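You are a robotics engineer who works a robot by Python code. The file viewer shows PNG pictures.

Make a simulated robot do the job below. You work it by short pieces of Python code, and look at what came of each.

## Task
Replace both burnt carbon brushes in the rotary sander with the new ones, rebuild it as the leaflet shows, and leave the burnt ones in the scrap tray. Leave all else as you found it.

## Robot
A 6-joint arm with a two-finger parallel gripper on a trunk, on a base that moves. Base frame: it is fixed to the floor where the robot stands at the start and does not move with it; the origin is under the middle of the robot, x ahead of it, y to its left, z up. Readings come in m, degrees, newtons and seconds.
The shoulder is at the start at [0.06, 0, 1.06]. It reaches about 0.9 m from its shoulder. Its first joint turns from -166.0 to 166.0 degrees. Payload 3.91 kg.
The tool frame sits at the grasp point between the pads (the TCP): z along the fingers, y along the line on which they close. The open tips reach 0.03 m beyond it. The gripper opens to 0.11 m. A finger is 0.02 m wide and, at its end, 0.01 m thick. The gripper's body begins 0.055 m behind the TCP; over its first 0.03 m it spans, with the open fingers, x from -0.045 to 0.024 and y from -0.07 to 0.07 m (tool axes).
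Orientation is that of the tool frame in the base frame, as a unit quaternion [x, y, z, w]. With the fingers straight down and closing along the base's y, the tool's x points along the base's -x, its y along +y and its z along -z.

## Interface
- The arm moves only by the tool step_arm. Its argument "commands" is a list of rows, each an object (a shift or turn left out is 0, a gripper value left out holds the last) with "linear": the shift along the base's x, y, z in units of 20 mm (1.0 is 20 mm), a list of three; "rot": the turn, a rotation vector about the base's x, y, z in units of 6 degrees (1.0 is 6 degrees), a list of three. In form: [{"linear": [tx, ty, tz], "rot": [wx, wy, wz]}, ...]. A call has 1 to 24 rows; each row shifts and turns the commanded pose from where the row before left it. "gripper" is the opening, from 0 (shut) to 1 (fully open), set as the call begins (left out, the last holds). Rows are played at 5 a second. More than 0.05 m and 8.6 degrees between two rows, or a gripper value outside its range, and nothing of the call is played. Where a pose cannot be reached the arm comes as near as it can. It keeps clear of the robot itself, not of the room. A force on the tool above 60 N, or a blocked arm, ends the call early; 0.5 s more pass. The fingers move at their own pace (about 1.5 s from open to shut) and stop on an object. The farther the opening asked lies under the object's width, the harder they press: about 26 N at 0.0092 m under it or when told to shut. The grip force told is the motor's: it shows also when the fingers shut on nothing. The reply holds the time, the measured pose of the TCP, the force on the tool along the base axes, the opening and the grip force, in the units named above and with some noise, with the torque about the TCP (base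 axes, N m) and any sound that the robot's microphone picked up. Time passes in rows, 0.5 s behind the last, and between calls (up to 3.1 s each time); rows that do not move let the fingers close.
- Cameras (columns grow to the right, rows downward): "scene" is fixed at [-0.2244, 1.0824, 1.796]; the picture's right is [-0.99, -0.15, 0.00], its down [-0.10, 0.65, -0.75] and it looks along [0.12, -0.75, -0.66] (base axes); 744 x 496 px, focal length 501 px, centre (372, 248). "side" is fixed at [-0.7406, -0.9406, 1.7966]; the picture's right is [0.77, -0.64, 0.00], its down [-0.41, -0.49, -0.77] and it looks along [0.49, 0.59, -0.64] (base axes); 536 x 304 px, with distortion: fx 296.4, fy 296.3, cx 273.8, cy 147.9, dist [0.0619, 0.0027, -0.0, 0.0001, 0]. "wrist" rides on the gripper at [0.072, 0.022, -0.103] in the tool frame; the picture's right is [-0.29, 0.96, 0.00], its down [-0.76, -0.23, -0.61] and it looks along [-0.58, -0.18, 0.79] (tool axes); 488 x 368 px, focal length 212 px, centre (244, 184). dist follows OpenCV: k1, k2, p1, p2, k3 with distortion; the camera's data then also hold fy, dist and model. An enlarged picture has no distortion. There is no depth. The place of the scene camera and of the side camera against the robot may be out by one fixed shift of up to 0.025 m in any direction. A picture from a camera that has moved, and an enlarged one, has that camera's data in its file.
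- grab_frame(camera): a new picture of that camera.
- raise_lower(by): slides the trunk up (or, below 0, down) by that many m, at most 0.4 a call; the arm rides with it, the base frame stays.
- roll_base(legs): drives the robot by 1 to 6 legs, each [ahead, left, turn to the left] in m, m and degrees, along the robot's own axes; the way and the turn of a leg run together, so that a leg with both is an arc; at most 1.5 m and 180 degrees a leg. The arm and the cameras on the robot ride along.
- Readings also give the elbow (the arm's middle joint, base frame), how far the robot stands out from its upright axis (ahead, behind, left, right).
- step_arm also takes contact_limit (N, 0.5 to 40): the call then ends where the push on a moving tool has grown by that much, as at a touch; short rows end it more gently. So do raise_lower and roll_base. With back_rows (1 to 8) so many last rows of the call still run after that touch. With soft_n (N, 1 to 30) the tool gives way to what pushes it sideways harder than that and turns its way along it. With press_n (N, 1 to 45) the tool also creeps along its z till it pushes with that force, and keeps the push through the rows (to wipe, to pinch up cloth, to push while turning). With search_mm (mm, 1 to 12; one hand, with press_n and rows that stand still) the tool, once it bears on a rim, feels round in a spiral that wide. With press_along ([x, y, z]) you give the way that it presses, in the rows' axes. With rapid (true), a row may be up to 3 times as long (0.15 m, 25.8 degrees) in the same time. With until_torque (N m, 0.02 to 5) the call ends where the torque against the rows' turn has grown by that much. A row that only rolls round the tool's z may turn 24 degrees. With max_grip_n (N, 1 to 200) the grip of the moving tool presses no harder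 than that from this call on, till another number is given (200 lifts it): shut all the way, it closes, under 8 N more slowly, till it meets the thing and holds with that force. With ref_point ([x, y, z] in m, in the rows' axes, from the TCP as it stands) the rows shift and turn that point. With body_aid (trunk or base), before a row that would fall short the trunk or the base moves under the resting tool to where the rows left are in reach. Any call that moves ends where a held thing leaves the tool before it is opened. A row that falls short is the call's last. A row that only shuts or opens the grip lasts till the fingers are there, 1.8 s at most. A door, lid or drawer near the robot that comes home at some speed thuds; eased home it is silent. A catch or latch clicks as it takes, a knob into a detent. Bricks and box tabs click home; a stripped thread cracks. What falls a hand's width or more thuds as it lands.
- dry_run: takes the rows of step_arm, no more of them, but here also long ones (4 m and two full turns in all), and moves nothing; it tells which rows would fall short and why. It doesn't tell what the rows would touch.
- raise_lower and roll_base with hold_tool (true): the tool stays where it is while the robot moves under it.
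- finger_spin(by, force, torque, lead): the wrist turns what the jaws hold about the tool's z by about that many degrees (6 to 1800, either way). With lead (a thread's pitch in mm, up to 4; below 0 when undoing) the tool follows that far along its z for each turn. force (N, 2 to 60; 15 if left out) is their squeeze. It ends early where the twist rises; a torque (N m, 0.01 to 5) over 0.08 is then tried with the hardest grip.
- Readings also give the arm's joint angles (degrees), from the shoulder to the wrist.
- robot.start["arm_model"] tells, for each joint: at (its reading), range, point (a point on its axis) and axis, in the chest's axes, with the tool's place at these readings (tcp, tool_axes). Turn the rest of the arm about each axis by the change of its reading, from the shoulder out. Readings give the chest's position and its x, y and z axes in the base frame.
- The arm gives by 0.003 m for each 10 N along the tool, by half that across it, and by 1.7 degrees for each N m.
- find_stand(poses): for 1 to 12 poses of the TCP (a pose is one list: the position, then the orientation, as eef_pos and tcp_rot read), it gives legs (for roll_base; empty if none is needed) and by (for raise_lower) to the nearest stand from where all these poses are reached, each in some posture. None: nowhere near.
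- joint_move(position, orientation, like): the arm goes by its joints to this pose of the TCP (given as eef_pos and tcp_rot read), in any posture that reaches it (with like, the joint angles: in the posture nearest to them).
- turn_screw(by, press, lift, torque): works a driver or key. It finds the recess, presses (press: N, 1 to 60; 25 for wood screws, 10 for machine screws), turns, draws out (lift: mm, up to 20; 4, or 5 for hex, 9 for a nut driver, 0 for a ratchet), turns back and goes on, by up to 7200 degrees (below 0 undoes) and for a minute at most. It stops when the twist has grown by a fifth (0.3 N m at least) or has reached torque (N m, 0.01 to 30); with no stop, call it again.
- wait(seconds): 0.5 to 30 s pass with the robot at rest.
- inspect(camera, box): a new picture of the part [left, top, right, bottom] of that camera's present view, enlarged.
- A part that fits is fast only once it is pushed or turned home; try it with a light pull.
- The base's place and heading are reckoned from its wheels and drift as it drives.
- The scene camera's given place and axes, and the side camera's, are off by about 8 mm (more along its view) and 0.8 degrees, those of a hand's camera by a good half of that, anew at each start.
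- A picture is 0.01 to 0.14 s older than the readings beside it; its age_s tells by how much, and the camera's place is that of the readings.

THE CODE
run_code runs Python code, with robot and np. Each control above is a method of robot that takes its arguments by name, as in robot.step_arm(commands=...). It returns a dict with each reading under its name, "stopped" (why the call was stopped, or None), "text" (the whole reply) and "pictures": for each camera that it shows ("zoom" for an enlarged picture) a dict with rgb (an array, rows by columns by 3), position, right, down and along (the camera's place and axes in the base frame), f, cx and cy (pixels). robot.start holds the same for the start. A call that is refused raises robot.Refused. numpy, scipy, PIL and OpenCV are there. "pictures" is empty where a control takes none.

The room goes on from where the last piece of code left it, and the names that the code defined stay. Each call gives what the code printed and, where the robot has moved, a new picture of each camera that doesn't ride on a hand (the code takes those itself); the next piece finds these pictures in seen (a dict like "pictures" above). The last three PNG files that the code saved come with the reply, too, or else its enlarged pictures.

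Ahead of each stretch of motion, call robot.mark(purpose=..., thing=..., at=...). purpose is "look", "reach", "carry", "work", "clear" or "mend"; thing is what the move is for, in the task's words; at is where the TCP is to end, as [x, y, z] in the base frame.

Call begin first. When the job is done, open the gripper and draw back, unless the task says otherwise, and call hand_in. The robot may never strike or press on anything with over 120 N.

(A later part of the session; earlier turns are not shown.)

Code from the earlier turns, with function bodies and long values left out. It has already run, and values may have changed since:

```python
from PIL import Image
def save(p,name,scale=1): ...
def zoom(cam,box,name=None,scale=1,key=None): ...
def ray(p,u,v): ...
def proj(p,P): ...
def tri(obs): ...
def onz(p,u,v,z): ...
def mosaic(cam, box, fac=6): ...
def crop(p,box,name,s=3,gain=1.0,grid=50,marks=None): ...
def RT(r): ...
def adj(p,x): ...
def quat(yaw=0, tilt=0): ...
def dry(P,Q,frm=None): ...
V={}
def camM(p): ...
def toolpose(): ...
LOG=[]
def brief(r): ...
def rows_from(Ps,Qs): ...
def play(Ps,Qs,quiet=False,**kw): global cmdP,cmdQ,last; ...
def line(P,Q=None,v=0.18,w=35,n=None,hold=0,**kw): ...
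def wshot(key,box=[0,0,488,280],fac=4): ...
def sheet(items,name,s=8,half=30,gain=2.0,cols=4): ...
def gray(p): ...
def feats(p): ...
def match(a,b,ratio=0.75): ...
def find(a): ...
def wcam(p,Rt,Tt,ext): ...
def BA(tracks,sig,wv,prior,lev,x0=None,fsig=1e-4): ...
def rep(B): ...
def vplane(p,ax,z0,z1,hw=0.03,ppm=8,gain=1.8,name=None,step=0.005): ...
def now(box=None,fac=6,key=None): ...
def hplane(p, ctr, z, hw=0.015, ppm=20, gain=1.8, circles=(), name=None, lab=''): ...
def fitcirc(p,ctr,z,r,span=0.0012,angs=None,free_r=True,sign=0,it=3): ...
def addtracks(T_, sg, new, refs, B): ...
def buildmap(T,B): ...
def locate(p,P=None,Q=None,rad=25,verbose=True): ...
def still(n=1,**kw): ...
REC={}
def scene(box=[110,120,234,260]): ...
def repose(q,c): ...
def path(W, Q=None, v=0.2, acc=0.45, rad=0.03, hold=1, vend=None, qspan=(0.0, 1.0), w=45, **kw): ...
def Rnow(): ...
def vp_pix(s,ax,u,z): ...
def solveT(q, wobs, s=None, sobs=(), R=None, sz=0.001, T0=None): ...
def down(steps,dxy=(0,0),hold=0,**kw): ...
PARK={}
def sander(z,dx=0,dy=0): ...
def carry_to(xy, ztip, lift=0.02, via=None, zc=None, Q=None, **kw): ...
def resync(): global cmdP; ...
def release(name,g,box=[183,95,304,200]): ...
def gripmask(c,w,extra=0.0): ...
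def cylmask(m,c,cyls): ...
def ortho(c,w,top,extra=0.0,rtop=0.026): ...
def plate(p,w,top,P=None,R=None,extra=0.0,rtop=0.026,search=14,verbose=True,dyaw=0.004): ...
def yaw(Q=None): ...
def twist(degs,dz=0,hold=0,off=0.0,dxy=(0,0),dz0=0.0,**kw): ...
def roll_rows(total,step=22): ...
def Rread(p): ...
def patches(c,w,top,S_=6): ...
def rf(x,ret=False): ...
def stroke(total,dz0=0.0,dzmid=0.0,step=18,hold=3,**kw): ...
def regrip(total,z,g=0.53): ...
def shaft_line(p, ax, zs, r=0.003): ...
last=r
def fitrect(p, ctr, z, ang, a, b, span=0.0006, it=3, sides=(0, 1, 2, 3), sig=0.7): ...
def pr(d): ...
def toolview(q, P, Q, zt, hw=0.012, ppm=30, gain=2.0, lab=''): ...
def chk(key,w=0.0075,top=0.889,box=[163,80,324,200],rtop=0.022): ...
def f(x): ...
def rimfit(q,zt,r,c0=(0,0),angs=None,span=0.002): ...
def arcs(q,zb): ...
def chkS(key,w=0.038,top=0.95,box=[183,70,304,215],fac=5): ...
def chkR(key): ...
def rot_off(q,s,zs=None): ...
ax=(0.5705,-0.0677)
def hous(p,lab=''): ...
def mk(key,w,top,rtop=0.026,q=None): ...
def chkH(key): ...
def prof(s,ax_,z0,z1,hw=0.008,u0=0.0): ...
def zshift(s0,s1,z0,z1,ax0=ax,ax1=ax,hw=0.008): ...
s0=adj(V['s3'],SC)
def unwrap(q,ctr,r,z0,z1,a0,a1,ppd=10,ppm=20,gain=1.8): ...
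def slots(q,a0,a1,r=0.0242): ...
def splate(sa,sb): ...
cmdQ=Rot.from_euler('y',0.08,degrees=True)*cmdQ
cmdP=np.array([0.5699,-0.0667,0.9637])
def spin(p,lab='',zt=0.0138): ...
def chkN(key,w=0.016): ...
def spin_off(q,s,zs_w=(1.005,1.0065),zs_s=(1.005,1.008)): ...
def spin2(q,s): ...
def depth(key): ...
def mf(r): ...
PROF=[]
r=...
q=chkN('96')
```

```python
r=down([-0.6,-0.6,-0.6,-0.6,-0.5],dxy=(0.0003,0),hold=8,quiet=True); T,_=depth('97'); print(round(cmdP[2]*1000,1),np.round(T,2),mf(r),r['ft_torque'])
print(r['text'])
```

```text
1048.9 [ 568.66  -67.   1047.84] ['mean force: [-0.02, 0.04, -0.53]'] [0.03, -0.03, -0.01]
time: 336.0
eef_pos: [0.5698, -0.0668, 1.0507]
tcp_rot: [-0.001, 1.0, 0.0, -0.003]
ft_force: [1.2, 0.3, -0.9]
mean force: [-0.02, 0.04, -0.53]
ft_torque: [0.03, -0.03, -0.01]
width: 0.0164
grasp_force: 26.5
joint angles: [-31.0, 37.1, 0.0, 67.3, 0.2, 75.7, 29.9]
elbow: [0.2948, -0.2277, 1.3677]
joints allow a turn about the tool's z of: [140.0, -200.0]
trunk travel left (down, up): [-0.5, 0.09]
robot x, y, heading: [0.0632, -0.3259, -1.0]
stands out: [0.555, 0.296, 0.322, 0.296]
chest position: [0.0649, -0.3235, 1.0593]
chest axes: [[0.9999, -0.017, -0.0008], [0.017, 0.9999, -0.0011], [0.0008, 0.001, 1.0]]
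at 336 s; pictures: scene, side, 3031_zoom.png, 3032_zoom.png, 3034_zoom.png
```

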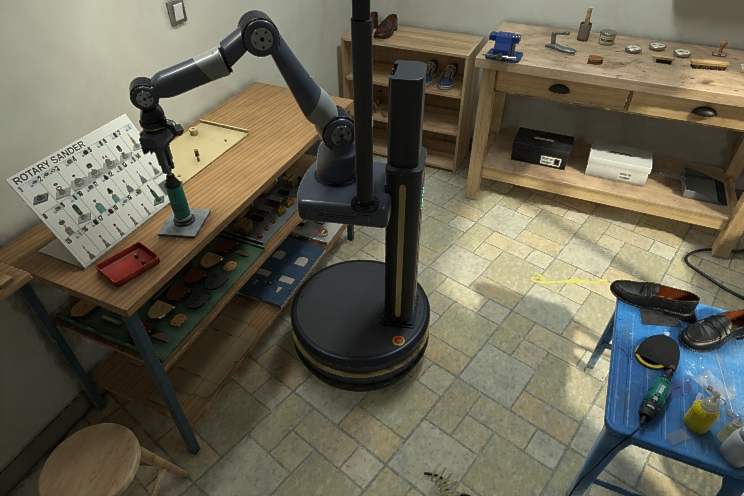

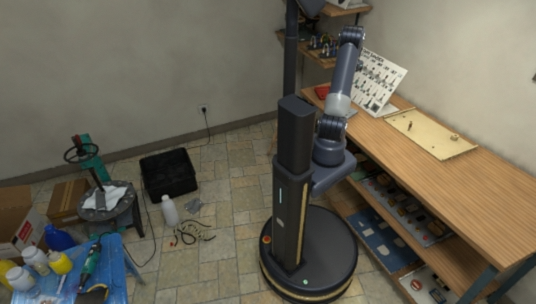

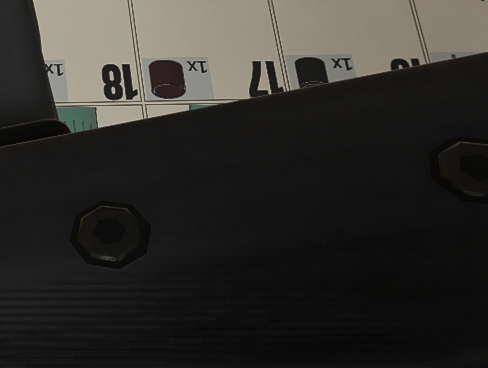

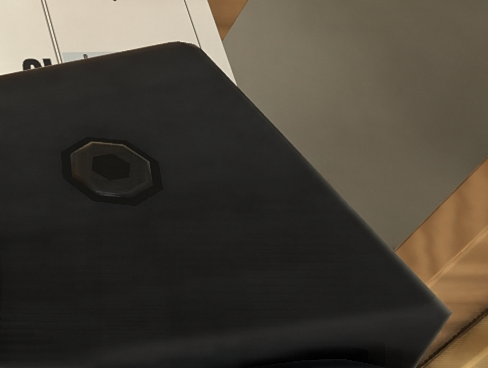

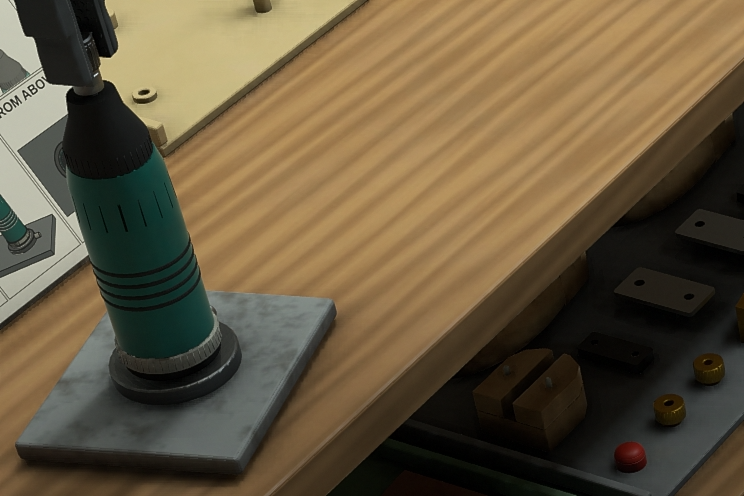

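```python
robot.mark(purpose='mend',thing='spindle',at=[0.5698,-0.0673,1.046])
r=down([0.4]*10,contact_limit=1.8)
if r['stopped']: resync()
T,_=depth('98'); print(round(cmdP[2]*1000,1),np.round(T,2),mf(r),r['ft_force'])
for L_ in LOG[-9:]: print(round(float(L_['t']),1),np.round(L_['cmd']*1000,1),np.round((L_['eef']+L_['T'])/2*1000,1),L_['F'])
```

```text
t=337.4 eef=[0.5697, -0.0669, 1.0506] cam=[ 0.5686 -0.0673  1.0498] cmd=[ 0.5698 -0.0673  1.0449] rotErr=[-0.03  0.15  0.06] F=[-0.3, 0.3, -0.2] M=[0.01, 0.0, 0.01] w=0.0164 g=25.5 stop=stopped in row 4: the force on the tool changed by as much as was asked; the commanded pose now lies on the row's line, as far along as the tool got joints allow a turn about the tool's z of: [140.0, -200.0] | stopped in row 4: the force on the tool changed by as much as was asked; the commanded pose now lies on the row's line, as far along as the tool got
resync z [ 0.5698 -0.0673  1.0498]
1049.8 [ 568.39  -67.25 1047.56] [] [-0.3, 0.3, -0.2]
315.6 [ 568.6  -67.7 1050.7] [ 568.4  -68.4 1053.2] [0.2, 0.2, -0.3]
316.9 [ 569.7  -66.9 1057.2] [ 569.1  -68.6 1059.5] [-0.1, -0.3, 0.3]
318.4 [ 570.4  -66.8 1046.9] [ 570.2  -68.6 1049. ] [-0.3, 0.1, -0.1]
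321.0 [ 570.1  -66.2 1038.9] [ 570.   -66.7 1046.5] [0.1, -0.3, 15.4]
322.3 [ 568.7  -67.6 1040.9] [ 569.1  -68.6 1047.3] [0.1, -0.4, 10.5]
324.4 [ 568.9  -67.3 1047.6] [ 568.5  -68.  1050.6] [0.3, -0.6, -1.5]
327.1 [ 569.9  -67.4 1057.4] [ 569.9  -68.  1058.3] [0.2, 0.4, -0.3]
330.3 [ 569.5  -67.7 1044.7] [ 570.   -68.4 1049.1] [0.4, -0.8, 0.6]
337.4 [ 569.8  -67.3 1044.9] [ 569.2  -67.1 1050.2] [-0.3, 0.3, -0.2]
at 337 s; pictures: scene, side, 3057_zoom.png, 3058_zoom.png, 3060_zoom.png
```

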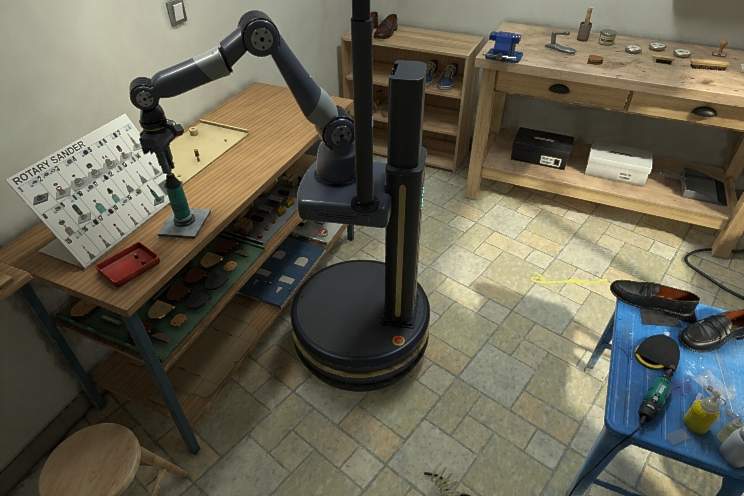

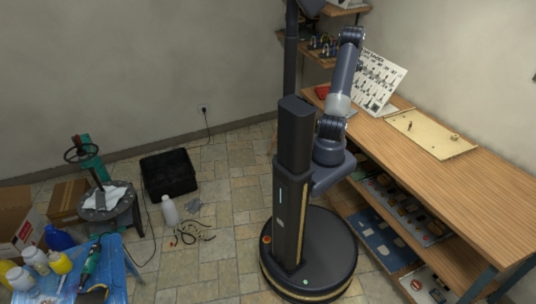

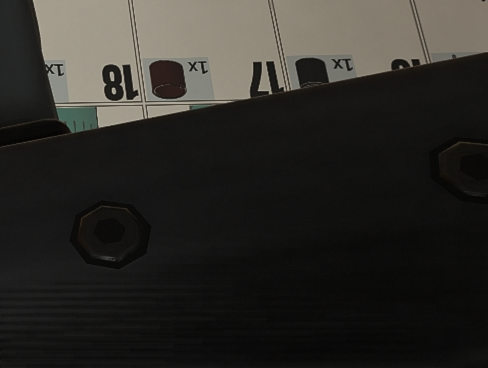

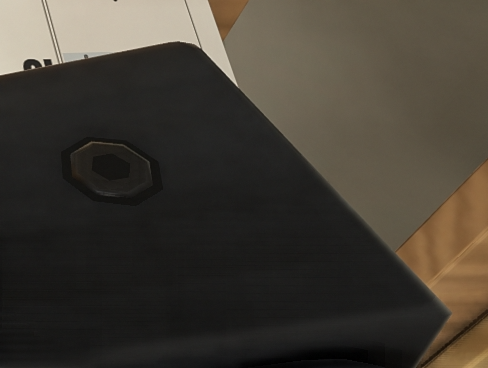

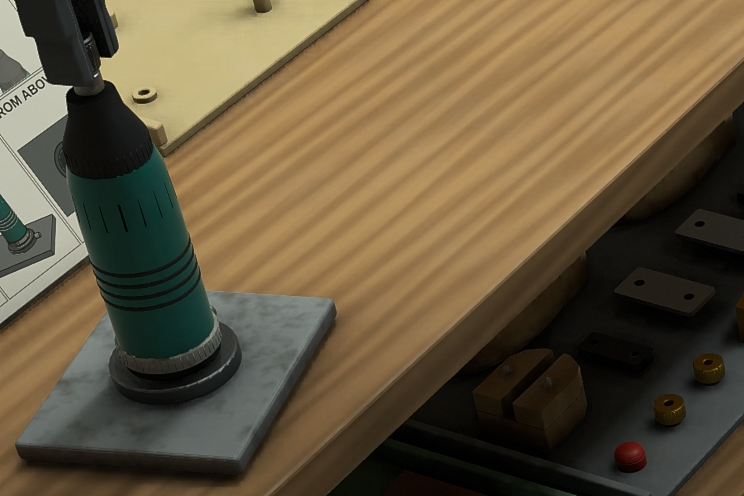

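```python
print(cmdP,cmdQ,yaw())
print(last['text'])
print(list(V.keys()))
print(list(REC.keys()), list(PARK.keys()))
```

```text
[ 0.5698 -0.0673  1.0498] Rotation.from_matrix(array([[-1.,  0.,  0.],
                            [ 0.,  1.,  0.],
                            [ 0.,  0., -1.]])) 0.0
time: 337.4
eef_pos: [0.5697, -0.0669, 1.0506]
tcp_rot: [-0.001, 1.0, 0.0, -0.003]
ft_force: [-0.3, 0.3, -0.2]
ft_torque: [0.01, 0.0, 0.01]
width: 0.0164
grasp_force: 25.5
joint angles: [-31.0, 37.1, 0.0, 67.4, 0.2, 75.6, 29.9]
elbow: [0.2948, -0.2277, 1.3677]
joints allow a turn about the tool's z of: [140.0, -200.0]
trunk travel left (down, up): [-0.5, 0.09]
robot x, y, heading: [0.0632, -0.3259, -1.0]
stands out: [0.554, 0.296, 0.322, 0.296]
chest position: [0.0649, -0.3235, 1.0593]
chest axes: [[0.9999, -0.017, -0.0007], [0.017, 0.9999, -0.0011], [0.0008, 0.001, 1.0]]
stopped in row 4: the force on the tool changed by as much as was asked; the commanded pose now lies on the row's line, as far along as the tool got
['v1', 'v2', 's2', 'v3', 's3', 'w0', 'sall', 'v4', 's4', 'v5', 'v6', 'v7', 'v8', 'q8', 's8', 'q9', 'q10', 'v11', 'v12', 'v13', 'v14', 'v15', 'v16', 'v17', 'v18', 'v19', 'v20', 'v21', 'v22', 'v23', 'v24', 'v25', 'v26', 'v27', 'v28', 's28', 'v29', 'q29', 'v30', 'q30', 'v31', 'v32', 'v33', 'v34', 'q34', 'v35', 'v36', 'q37', 's37', 'q38', 's38', 'q39', 'v40', 'q40', 's40', 'v41', 'q41', 's41', 'v42', 'q42', 's42', 'v43', 'q43', 's43', 'v44', 'q44', 'v45', 'q45', 'q46', 's46', 'q47', 's47', 'q48', 'q49', 's49', 'v50', 'q50', 's50', 'v51', 'q51', 's51', 'v52', 'q52', 's52', 's53', 'q54', 'v55', 'q55', 's55', 'v56', 'q56', 's56', 'v57', 'q57', 's57', 's58', 'q59', 'q60', 'q61', 's61', 'v62', 'q62', 's62', 'v63', 'q63', 's63', 'v64', 'q64', 's64', 's65', 'q66', 'q67', 'v68',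 'q68', 's68', 'v69', 'q69', 's69', 'v70', 'q70', 's70', 's71', 's72', 'q73', 'v73', 's74', 's75', 'q76', 'v76', 's77', 's78', 'v78', 'q78', 'v79', 'q79', 'v80', 'q80', 'q81', 'q82', 'q83', 'v84', 'q84', 's84', 'v85', 'q85', 's85', 'v86', 'q86', 's86', 'v87', 'q87', 's87', 'v88', 'q88', 's88', 'v89', 'q89', 's89', 'v90', 'q90', 's90', 'v91', 'q91', 's91', 'v92', 'q92', 's92', 'leaf', 'v93', 'q93', 's93', 'v94', 'q94', 's94', 'v95_0', 's95_0', 'v95_1', 's95_1', 'v96_0', 's96_0', 'v96', 'q96', 's96', 'v97', 's97', 'v98', 's98']
['bit', 'bit_up', 'cnut', 'cnut_up', 'nose', 'housing', 'housing_free', 'housing_up', 'rotor', 'rotor_up', 'stator', 'stator_up', 'A', 'A_up', 'B', 'B_up'] ['bit', 'spindle group', 'housing', 'rotor', 'stator', 'first burnt brush', 'second burnt brush', 'first new brush', 'second new brush', 'stator seated', 'rotor seated']
at 337 s; pictures: none, as the robot has not moved
```

```python
from PIL import Image
lf=V['leaf']
print(type(lf), lf.keys() if isinstance(lf,dict) else None)
im=lf['rgb'] if isinstance(lf,dict) else lf
print(im.shape)
Image.fromarray(im).save('/tmp/leaf.png')
r=robot.grab_frame(camera='wrist'); w=r['pictures']['wrist']
Image.fromarray(w['rgb']).resize((976,736),Image.LANCZOS).save('/tmp/w.png')
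r=robot.grab_frame(camera='scene'); s=r['pictures']['scene']
Image.fromarray(s['rgb']).resize((1488,992),Image.LANCZOS).save('/tmp/s.png')
```

```text
<class 'dict'> dict_keys(['position', 'right', 'down', 'along', 'rgb', 'f', 'cx', 'cy'])
(1020, 1140, 3)
at 337 s; pictures: leaf.png, w.png, s.png
```

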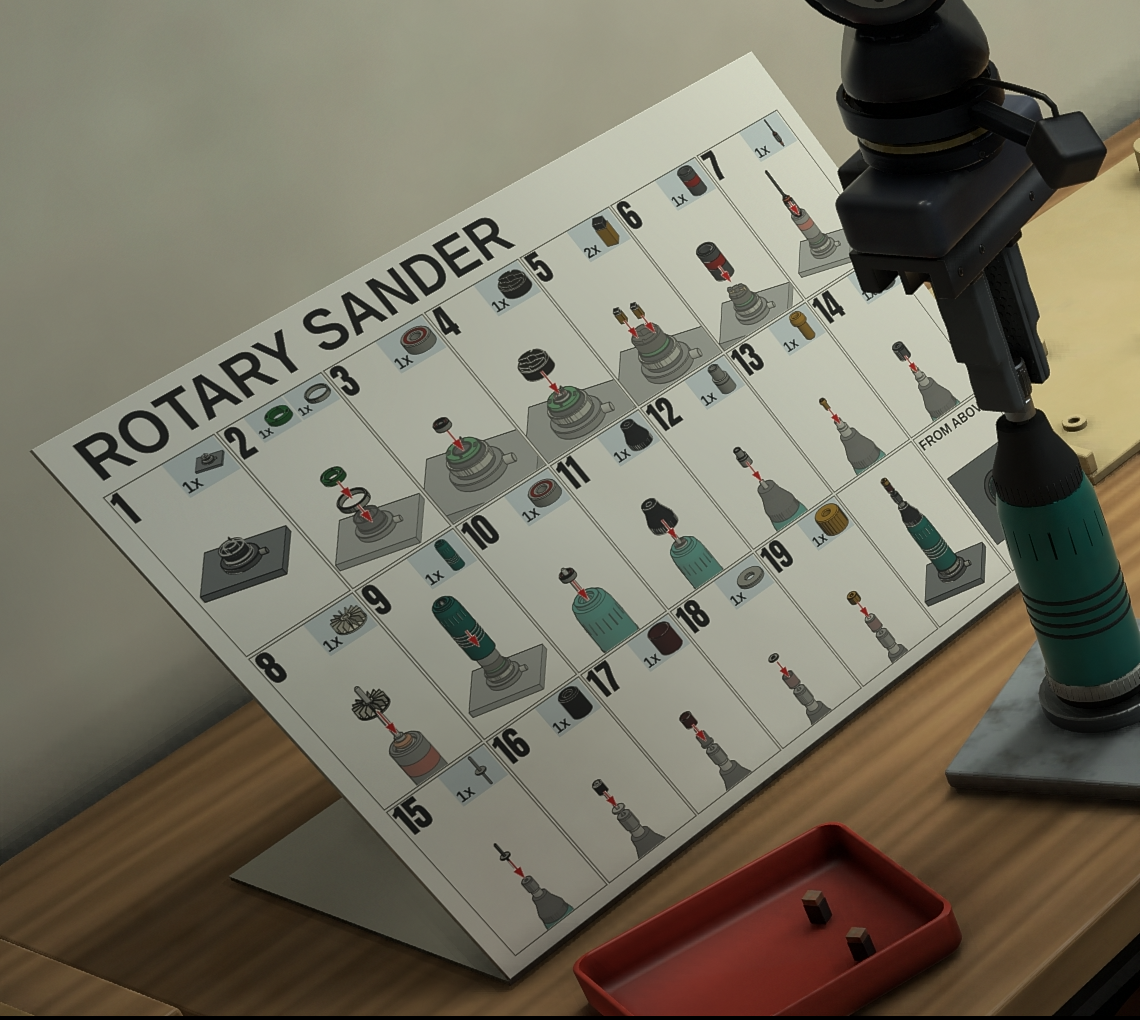

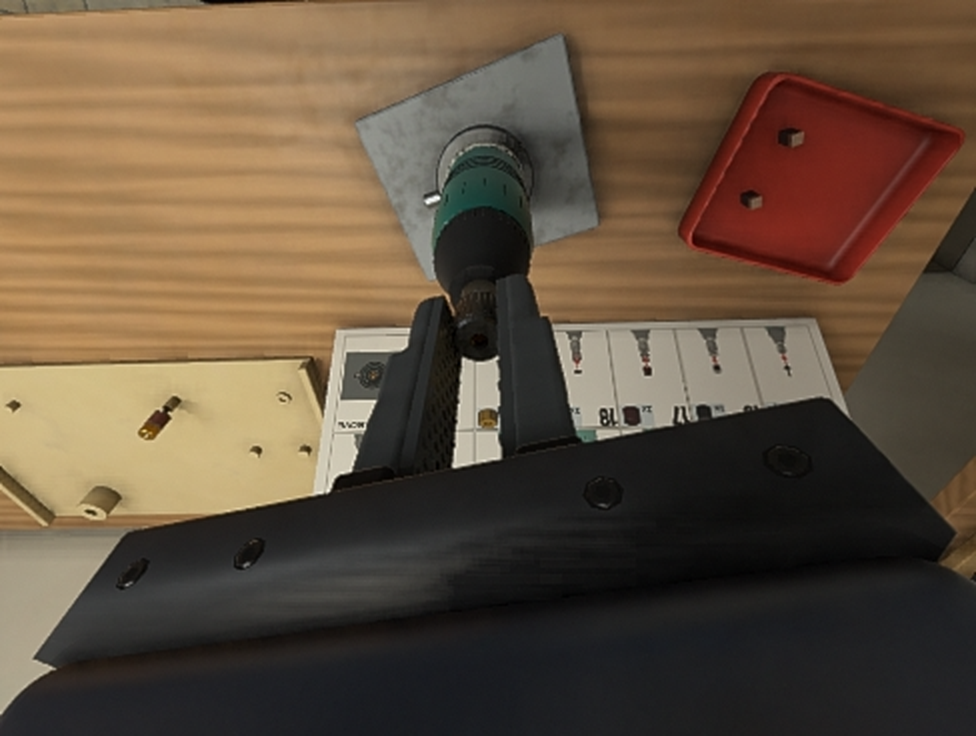

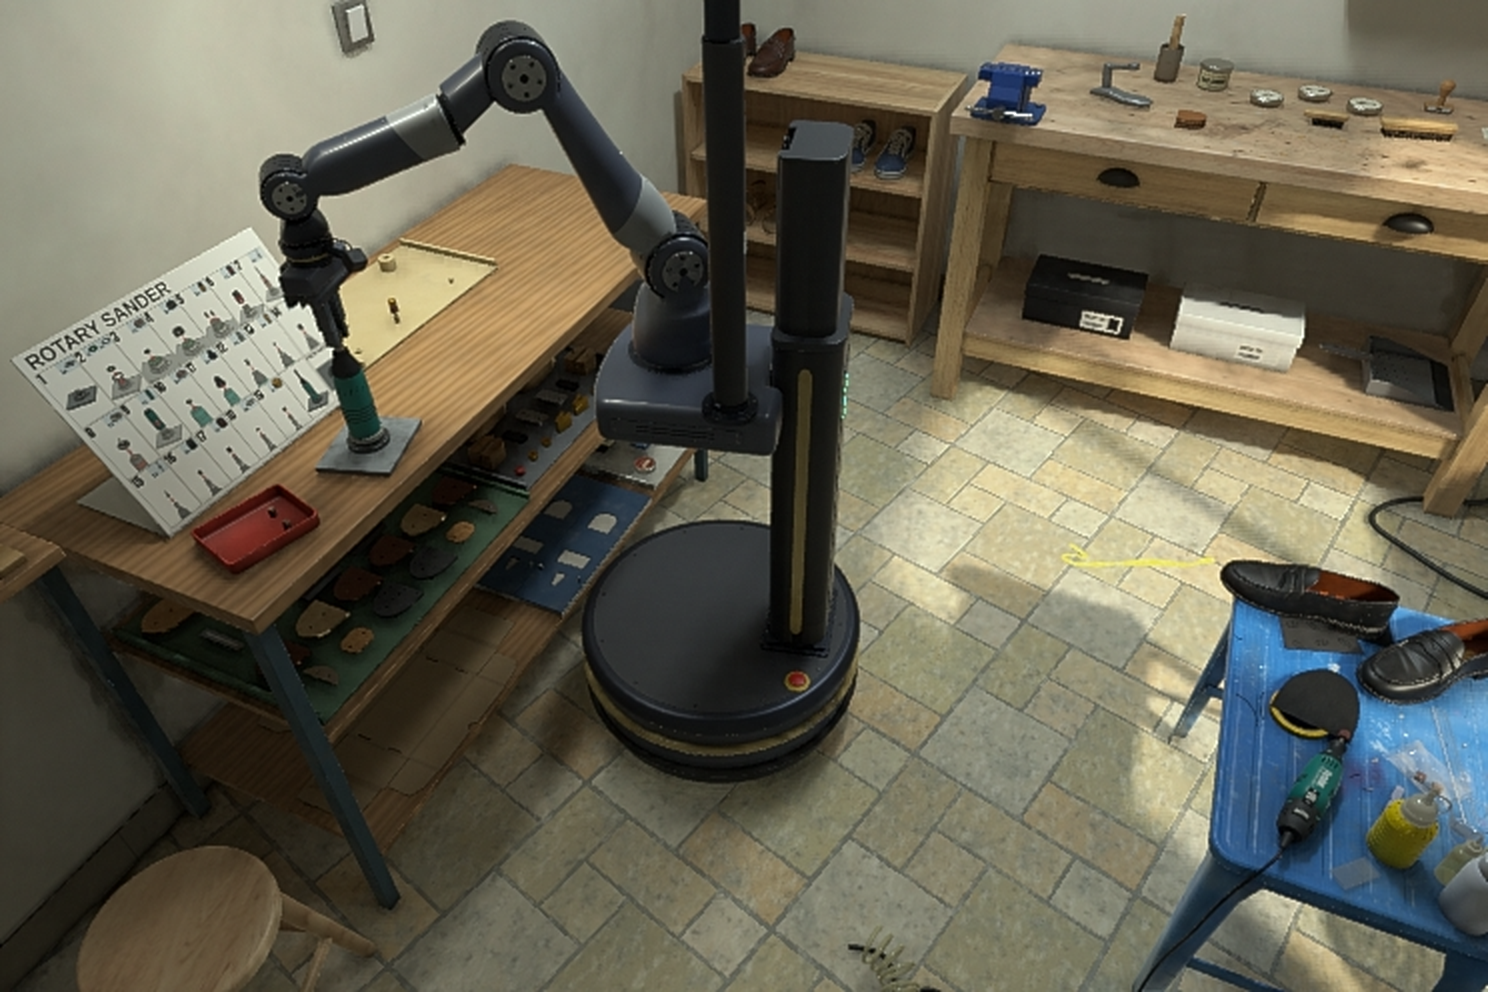

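```python
print(depth('100'))
robot.mark(purpose='work',thing='spindle',at=[float(cmdP[0]),float(cmdP[1]),float(cmdP[2]+0.002)])
r=down([-1,-1],hold=6)
print(mf(r))
print(depth('101'))
```

```text
(array([ 568.6112,  -67.3184, 1047.712 ]), (np.float64(-1.55), np.float64(0.986)))
t=339.1 eef=[0.5693, -0.0671, 1.0506] cam=[ 0.5695 -0.0694  1.0506] cmd=[ 0.5698 -0.0673  1.0518] rotErr=[-0.    0.12  0.11] F=[0.3, -0.1, 0.1] M=[-0.01, 0.02, -0.02] w=0.0164 g=26.5 stop=None mean force: [-0.11, 0.16, -0.35] | joints allow a turn about the tool's z of: [140.0, -200.0]
['mean force: [-0.11, 0.16, -0.35]']
(array([ 568.7045,  -67.2204, 1048.7522]), (np.float64(-0.65), np.float64(0.981)))
at 339 s; pictures: scene, side, 3108_zoom.png, 3109_zoom.png, 3111_zoom.png
```

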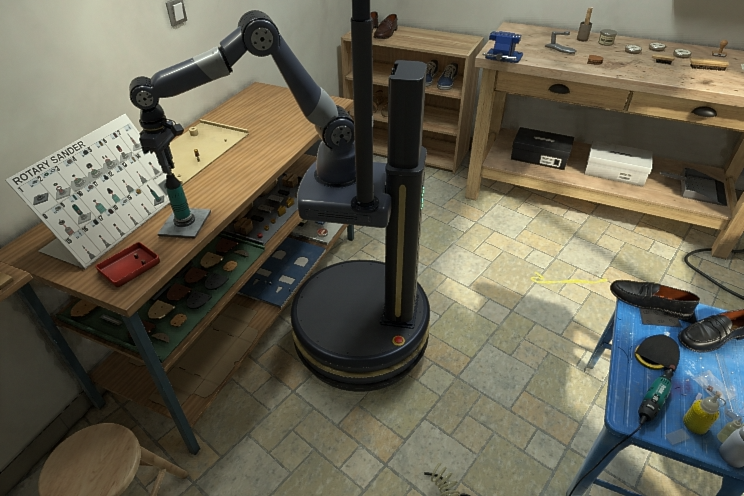

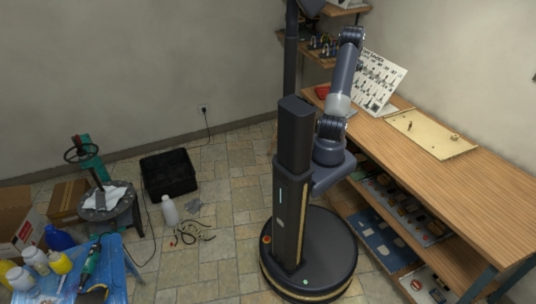

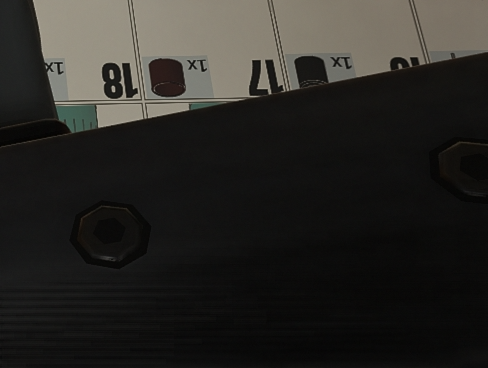

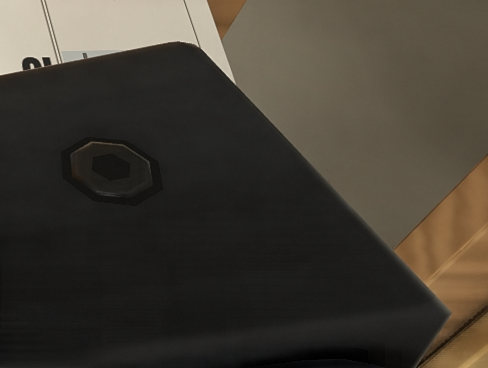

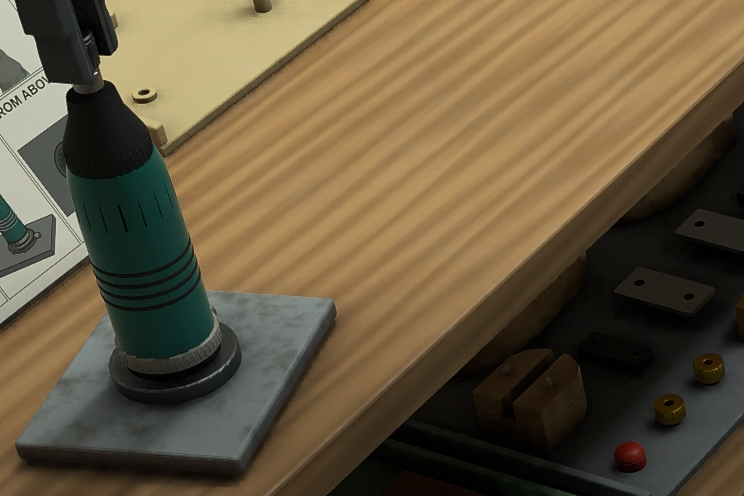

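```python
s1=V['s101'] if 's101' in V else scene()
a=vplane(s0,ax,0.985,1.075,hw=0.022,ppm=10,gain=2.2)
b=vplane(scene(),ax,0.985,1.075,hw=0.022,ppm=10,gain=2.2)
print(type(a), getattr(a,'shape',None), getattr(a,'size',None))
A=np.array(a);B=np.array(b)
ims=[A,B]
for k in ['s92','s91']:
    try: ims.append(np.array(vplane(V[k],ax,0.985,1.075,hw=0.022,ppm=10,gain=2.2)))
    except Exception as e: print(k,e)
Image.fromarray(np.hstack(ims)).save('/tmp/cmp.png')
for k in ['q91','q92','q93','q94']:
    print(k,V[k]['position'],V[k]['f'],V[k]['rgb'].shape)
g=lambda im:np.clip(255*(im/255.)**0.6,0,255).astype(np.uint8)
Image.fromarray(np.vstack([np.hstack([g(V['q91']['rgb']),g(V['q92']['rgb'])]),np.hstack([g(V['q93']['rgb']),g(V['q94']['rgb'])])])).save('/tmp/qq.png')
```

```text
<class 'numpy.ndarray'> (900, 440, 3) 1188000
q91 [ 0.499  -0.0433  1.1427] 1273.1999999999998 (690, 606, 3)
q92 [ 0.4989 -0.0425  1.1463] 1273.1999999999998 (690, 606, 3)
q93 [ 0.4998 -0.0424  1.154 ] 1273.1999999999998 (690, 606, 3)
q94 [ 0.5    -0.0434  1.1448] 1273.1999999999998 (690, 606, 3)
at 339 s; pictures: cmp.png, qq.png
```

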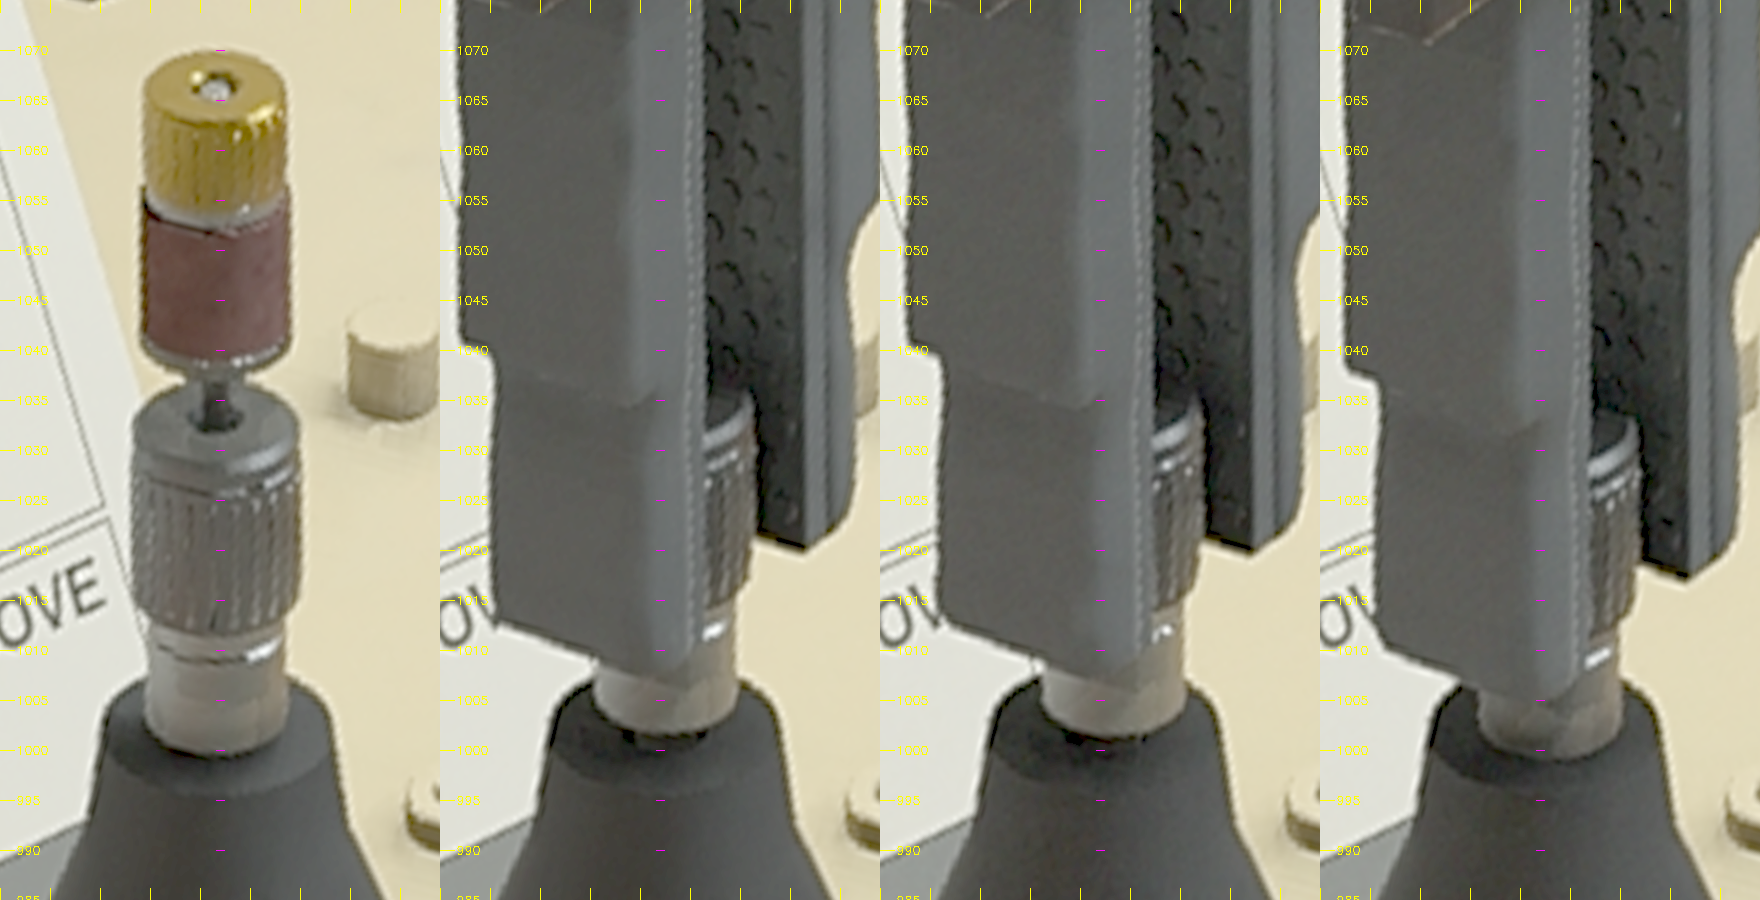

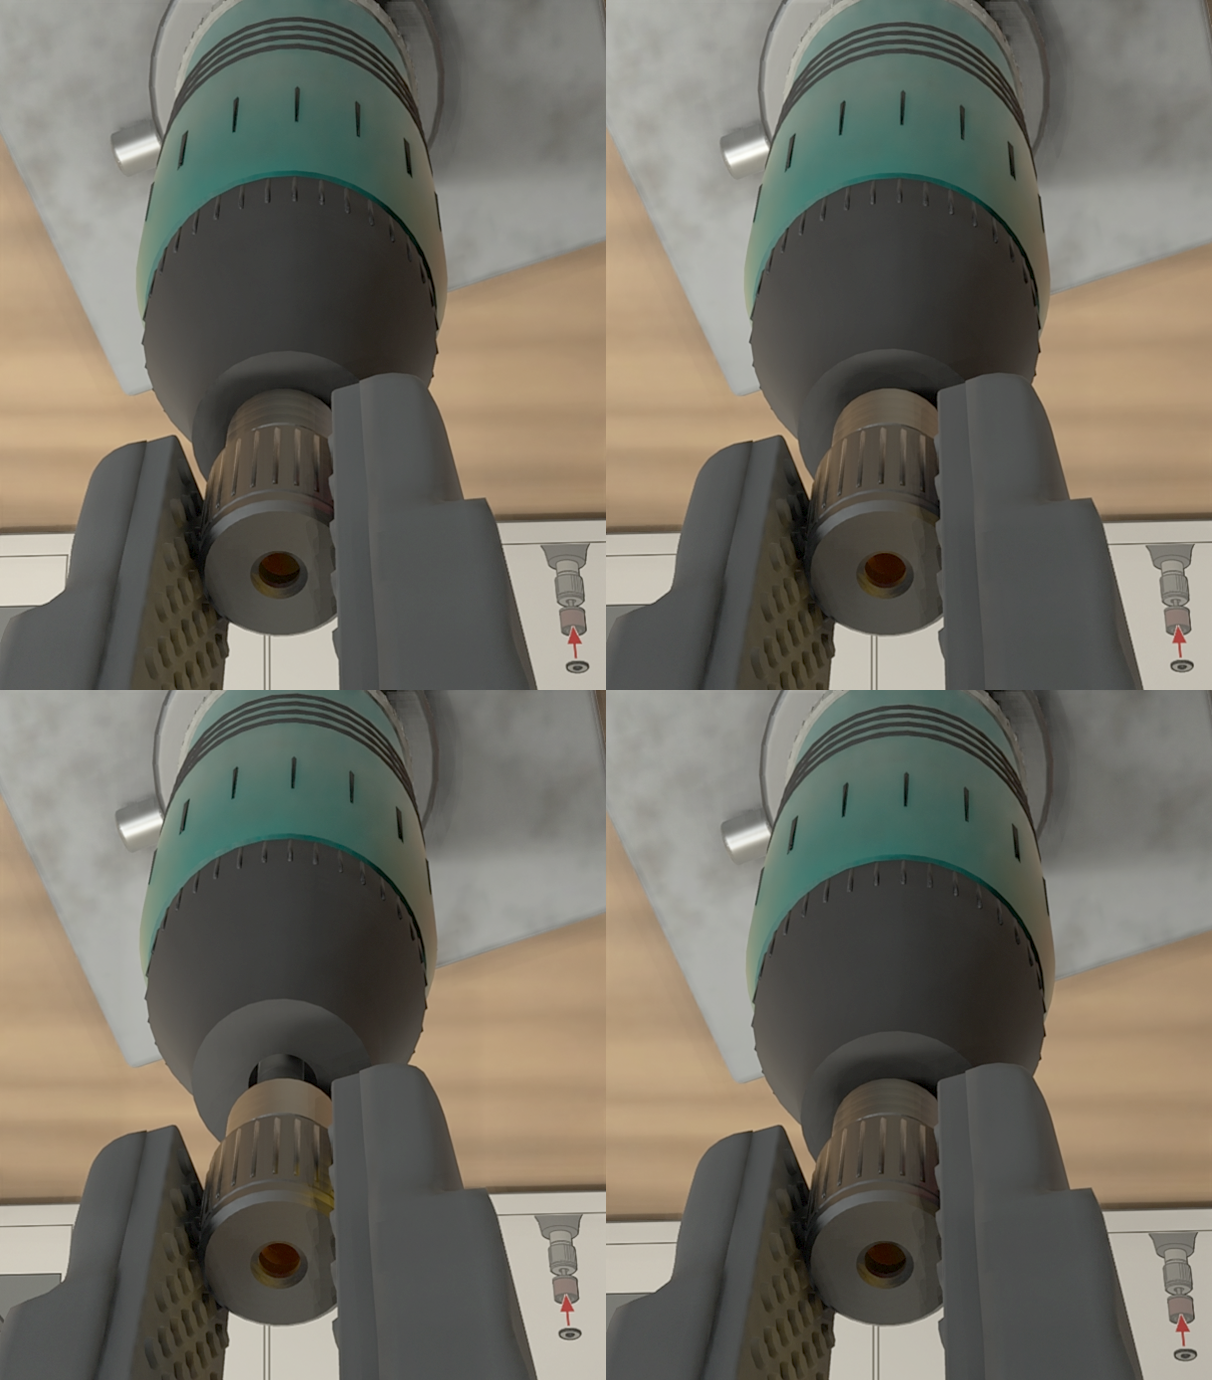

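```python
robot.mark(purpose='work',thing='spindle',at=[float(cmdP[0]),float(cmdP[1]),1.062])
r=down([-2,-4,-4,-2],hold=1)
print(depth('102'))
```

```text
t=340.3 eef=[0.5686, -0.0675, 1.0629] cam=[ 0.5686 -0.0681  1.0625] cmd=[ 0.5698 -0.0673  1.0638] rotErr=[-0.07  0.25  0.16] F=[0.4, 0.2, -0.8] M=[-0.01, -0.02, 0.02] w=0.0164 g=26.3 stop=None joints allow a turn about the tool's z of: [140.0, -200.0]
(array([ 568.3028,  -67.5523, 1061.3172]), (np.float64(1.25), np.float64(0.756)))
at 340 s; pictures: scene, side, 3139_zoom.png, 3140_zoom.png, 3142_zoom.png
```

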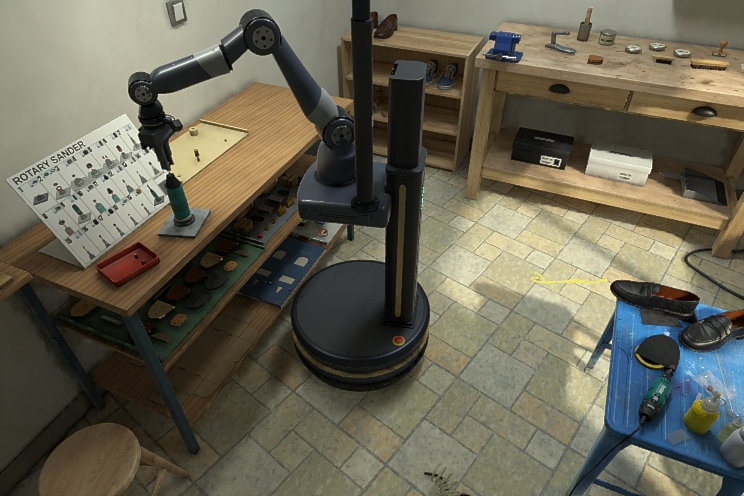

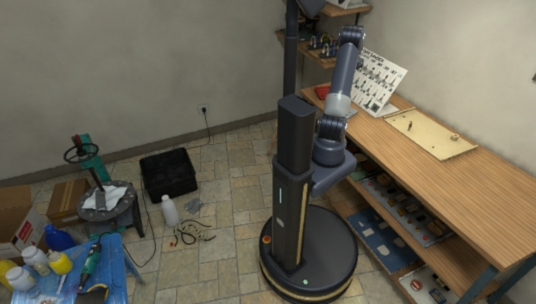

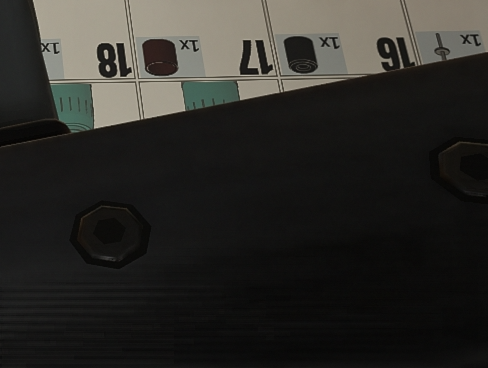

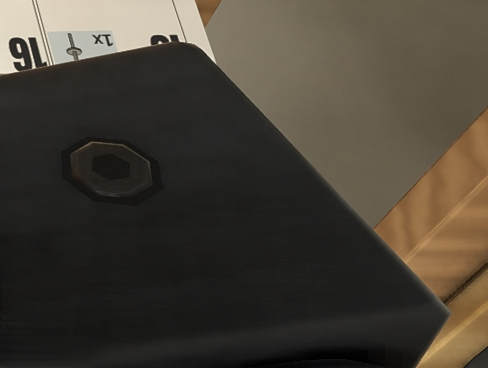

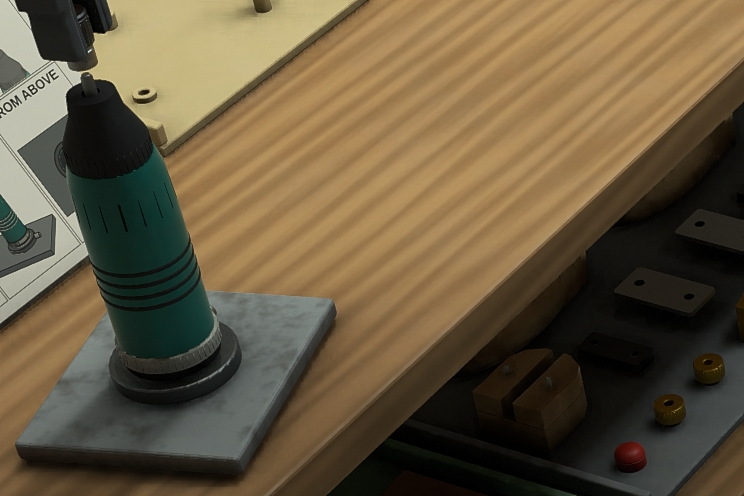

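```python
q=chkN('102'); s=V['s102']
o=spin2(q,s)
print(type(o))
a=vplane(s,ax,0.995,1.035,hw=0.016,ppm=20,gain=2.2)
Image.fromarray(a).save('/tmp/a.png')
Image.fromarray(g(q['rgb'])).resize((1212,1380),Image.LANCZOS).save('/tmp/b.png')
```

```text
located [ 568.5   -67.58 1061.47] dev mm [-1.3  -0.28 -2.34] deg [0.01 0.22 0.05] inl 89 / 119 sd [0.13 0.08 0.07]
nose [569.65 -67.41  11.77] 0.016 spindle bottom [568.92 -67.54   6.8 ] 0.036 z 1018.9
<class 'numpy.ndarray'>
at 340 s; pictures: a.png, b.png
```

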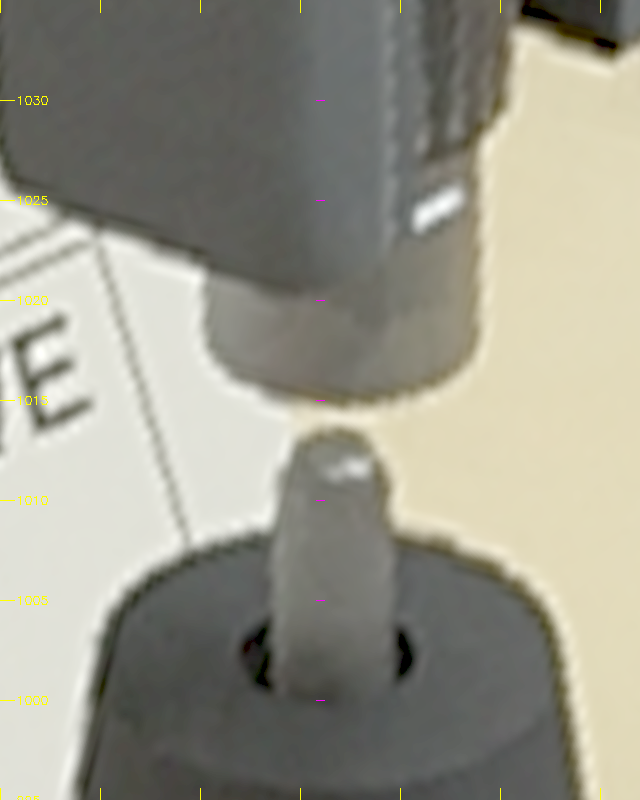

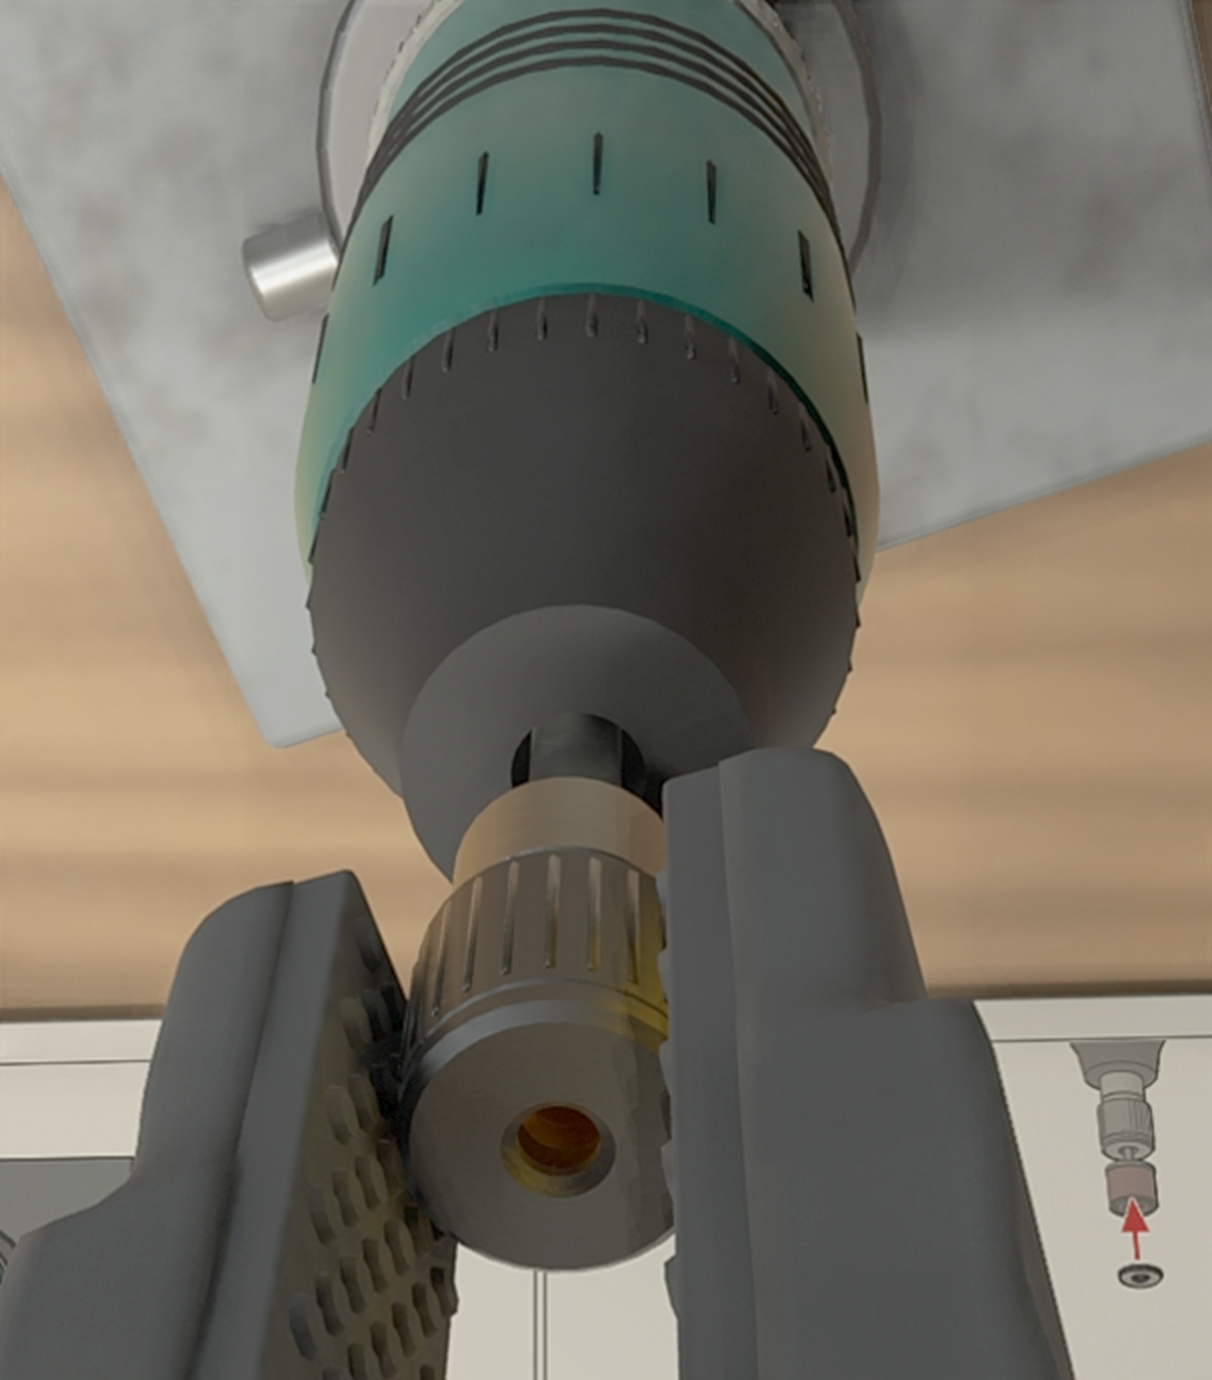

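```python
robot.mark(purpose='work',thing='spindle',at=[float(cmdP[0])+0.0004,float(cmdP[1]),1.047])
r=down([2,3,3,3,2,1.5,1,1,1,1,1,1,1.2,1.5,1.5,1.5,1.4,1],dxy=(0.0003,0),hold=5,contact_limit=30)
print(r['text'])
print(depth('103'))
```

```text
t=345.1 eef=[0.5696, -0.066, 1.0424] cam=[ 0.5692 -0.0695  1.0421] cmd=[ 0.5701 -0.0673  1.0352] rotErr=[ 0.16 -0.15  0.14] F=[-0.6, 0.6, 15.5] M=[-0.01, 0.02, 0.03] w=0.0164 g=25.8 stop=None mean force: [-0.88, 0.08, 15.95] | joints allow a turn about the tool's z of: [140.0, -200.0]
time: 345.1
eef_pos: [0.5696, -0.066, 1.0424]
tcp_rot: [-0.001, 1.0, 0.001, 0.0]
ft_force: [-0.6, 0.6, 15.5]
mean force: [-0.88, 0.08, 15.95]
ft_torque: [-0.01, 0.02, 0.03]
width: 0.0164
grasp_force: 25.8
joint angles: [-30.9, 37.5, 0.0, 68.1, 0.2, 74.2, 29.8]
elbow: [0.2946, -0.2267, 1.3649]
joints allow a turn about the tool's z of: [140.0, -200.0]
trunk travel left (down, up): [-0.5, 0.09]
robot x, y, heading: [0.0632, -0.3259, -1.0]
stands out: [0.553, 0.296, 0.322, 0.296]
chest position: [0.064, -0.3231, 1.0603]
chest axes: [[0.9999, -0.017, 0.0001], [0.017, 0.9999, -0.0007], [-0.0001, 0.0007, 1.0]]
(array([ 568.8289,  -67.4642, 1040.3538]), (np.float64(-2.0), np.float64(0.664)))
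at 345 s; pictures: scene, side, 3195_zoom.png, 3196_zoom.png, 3198_zoom.png
```

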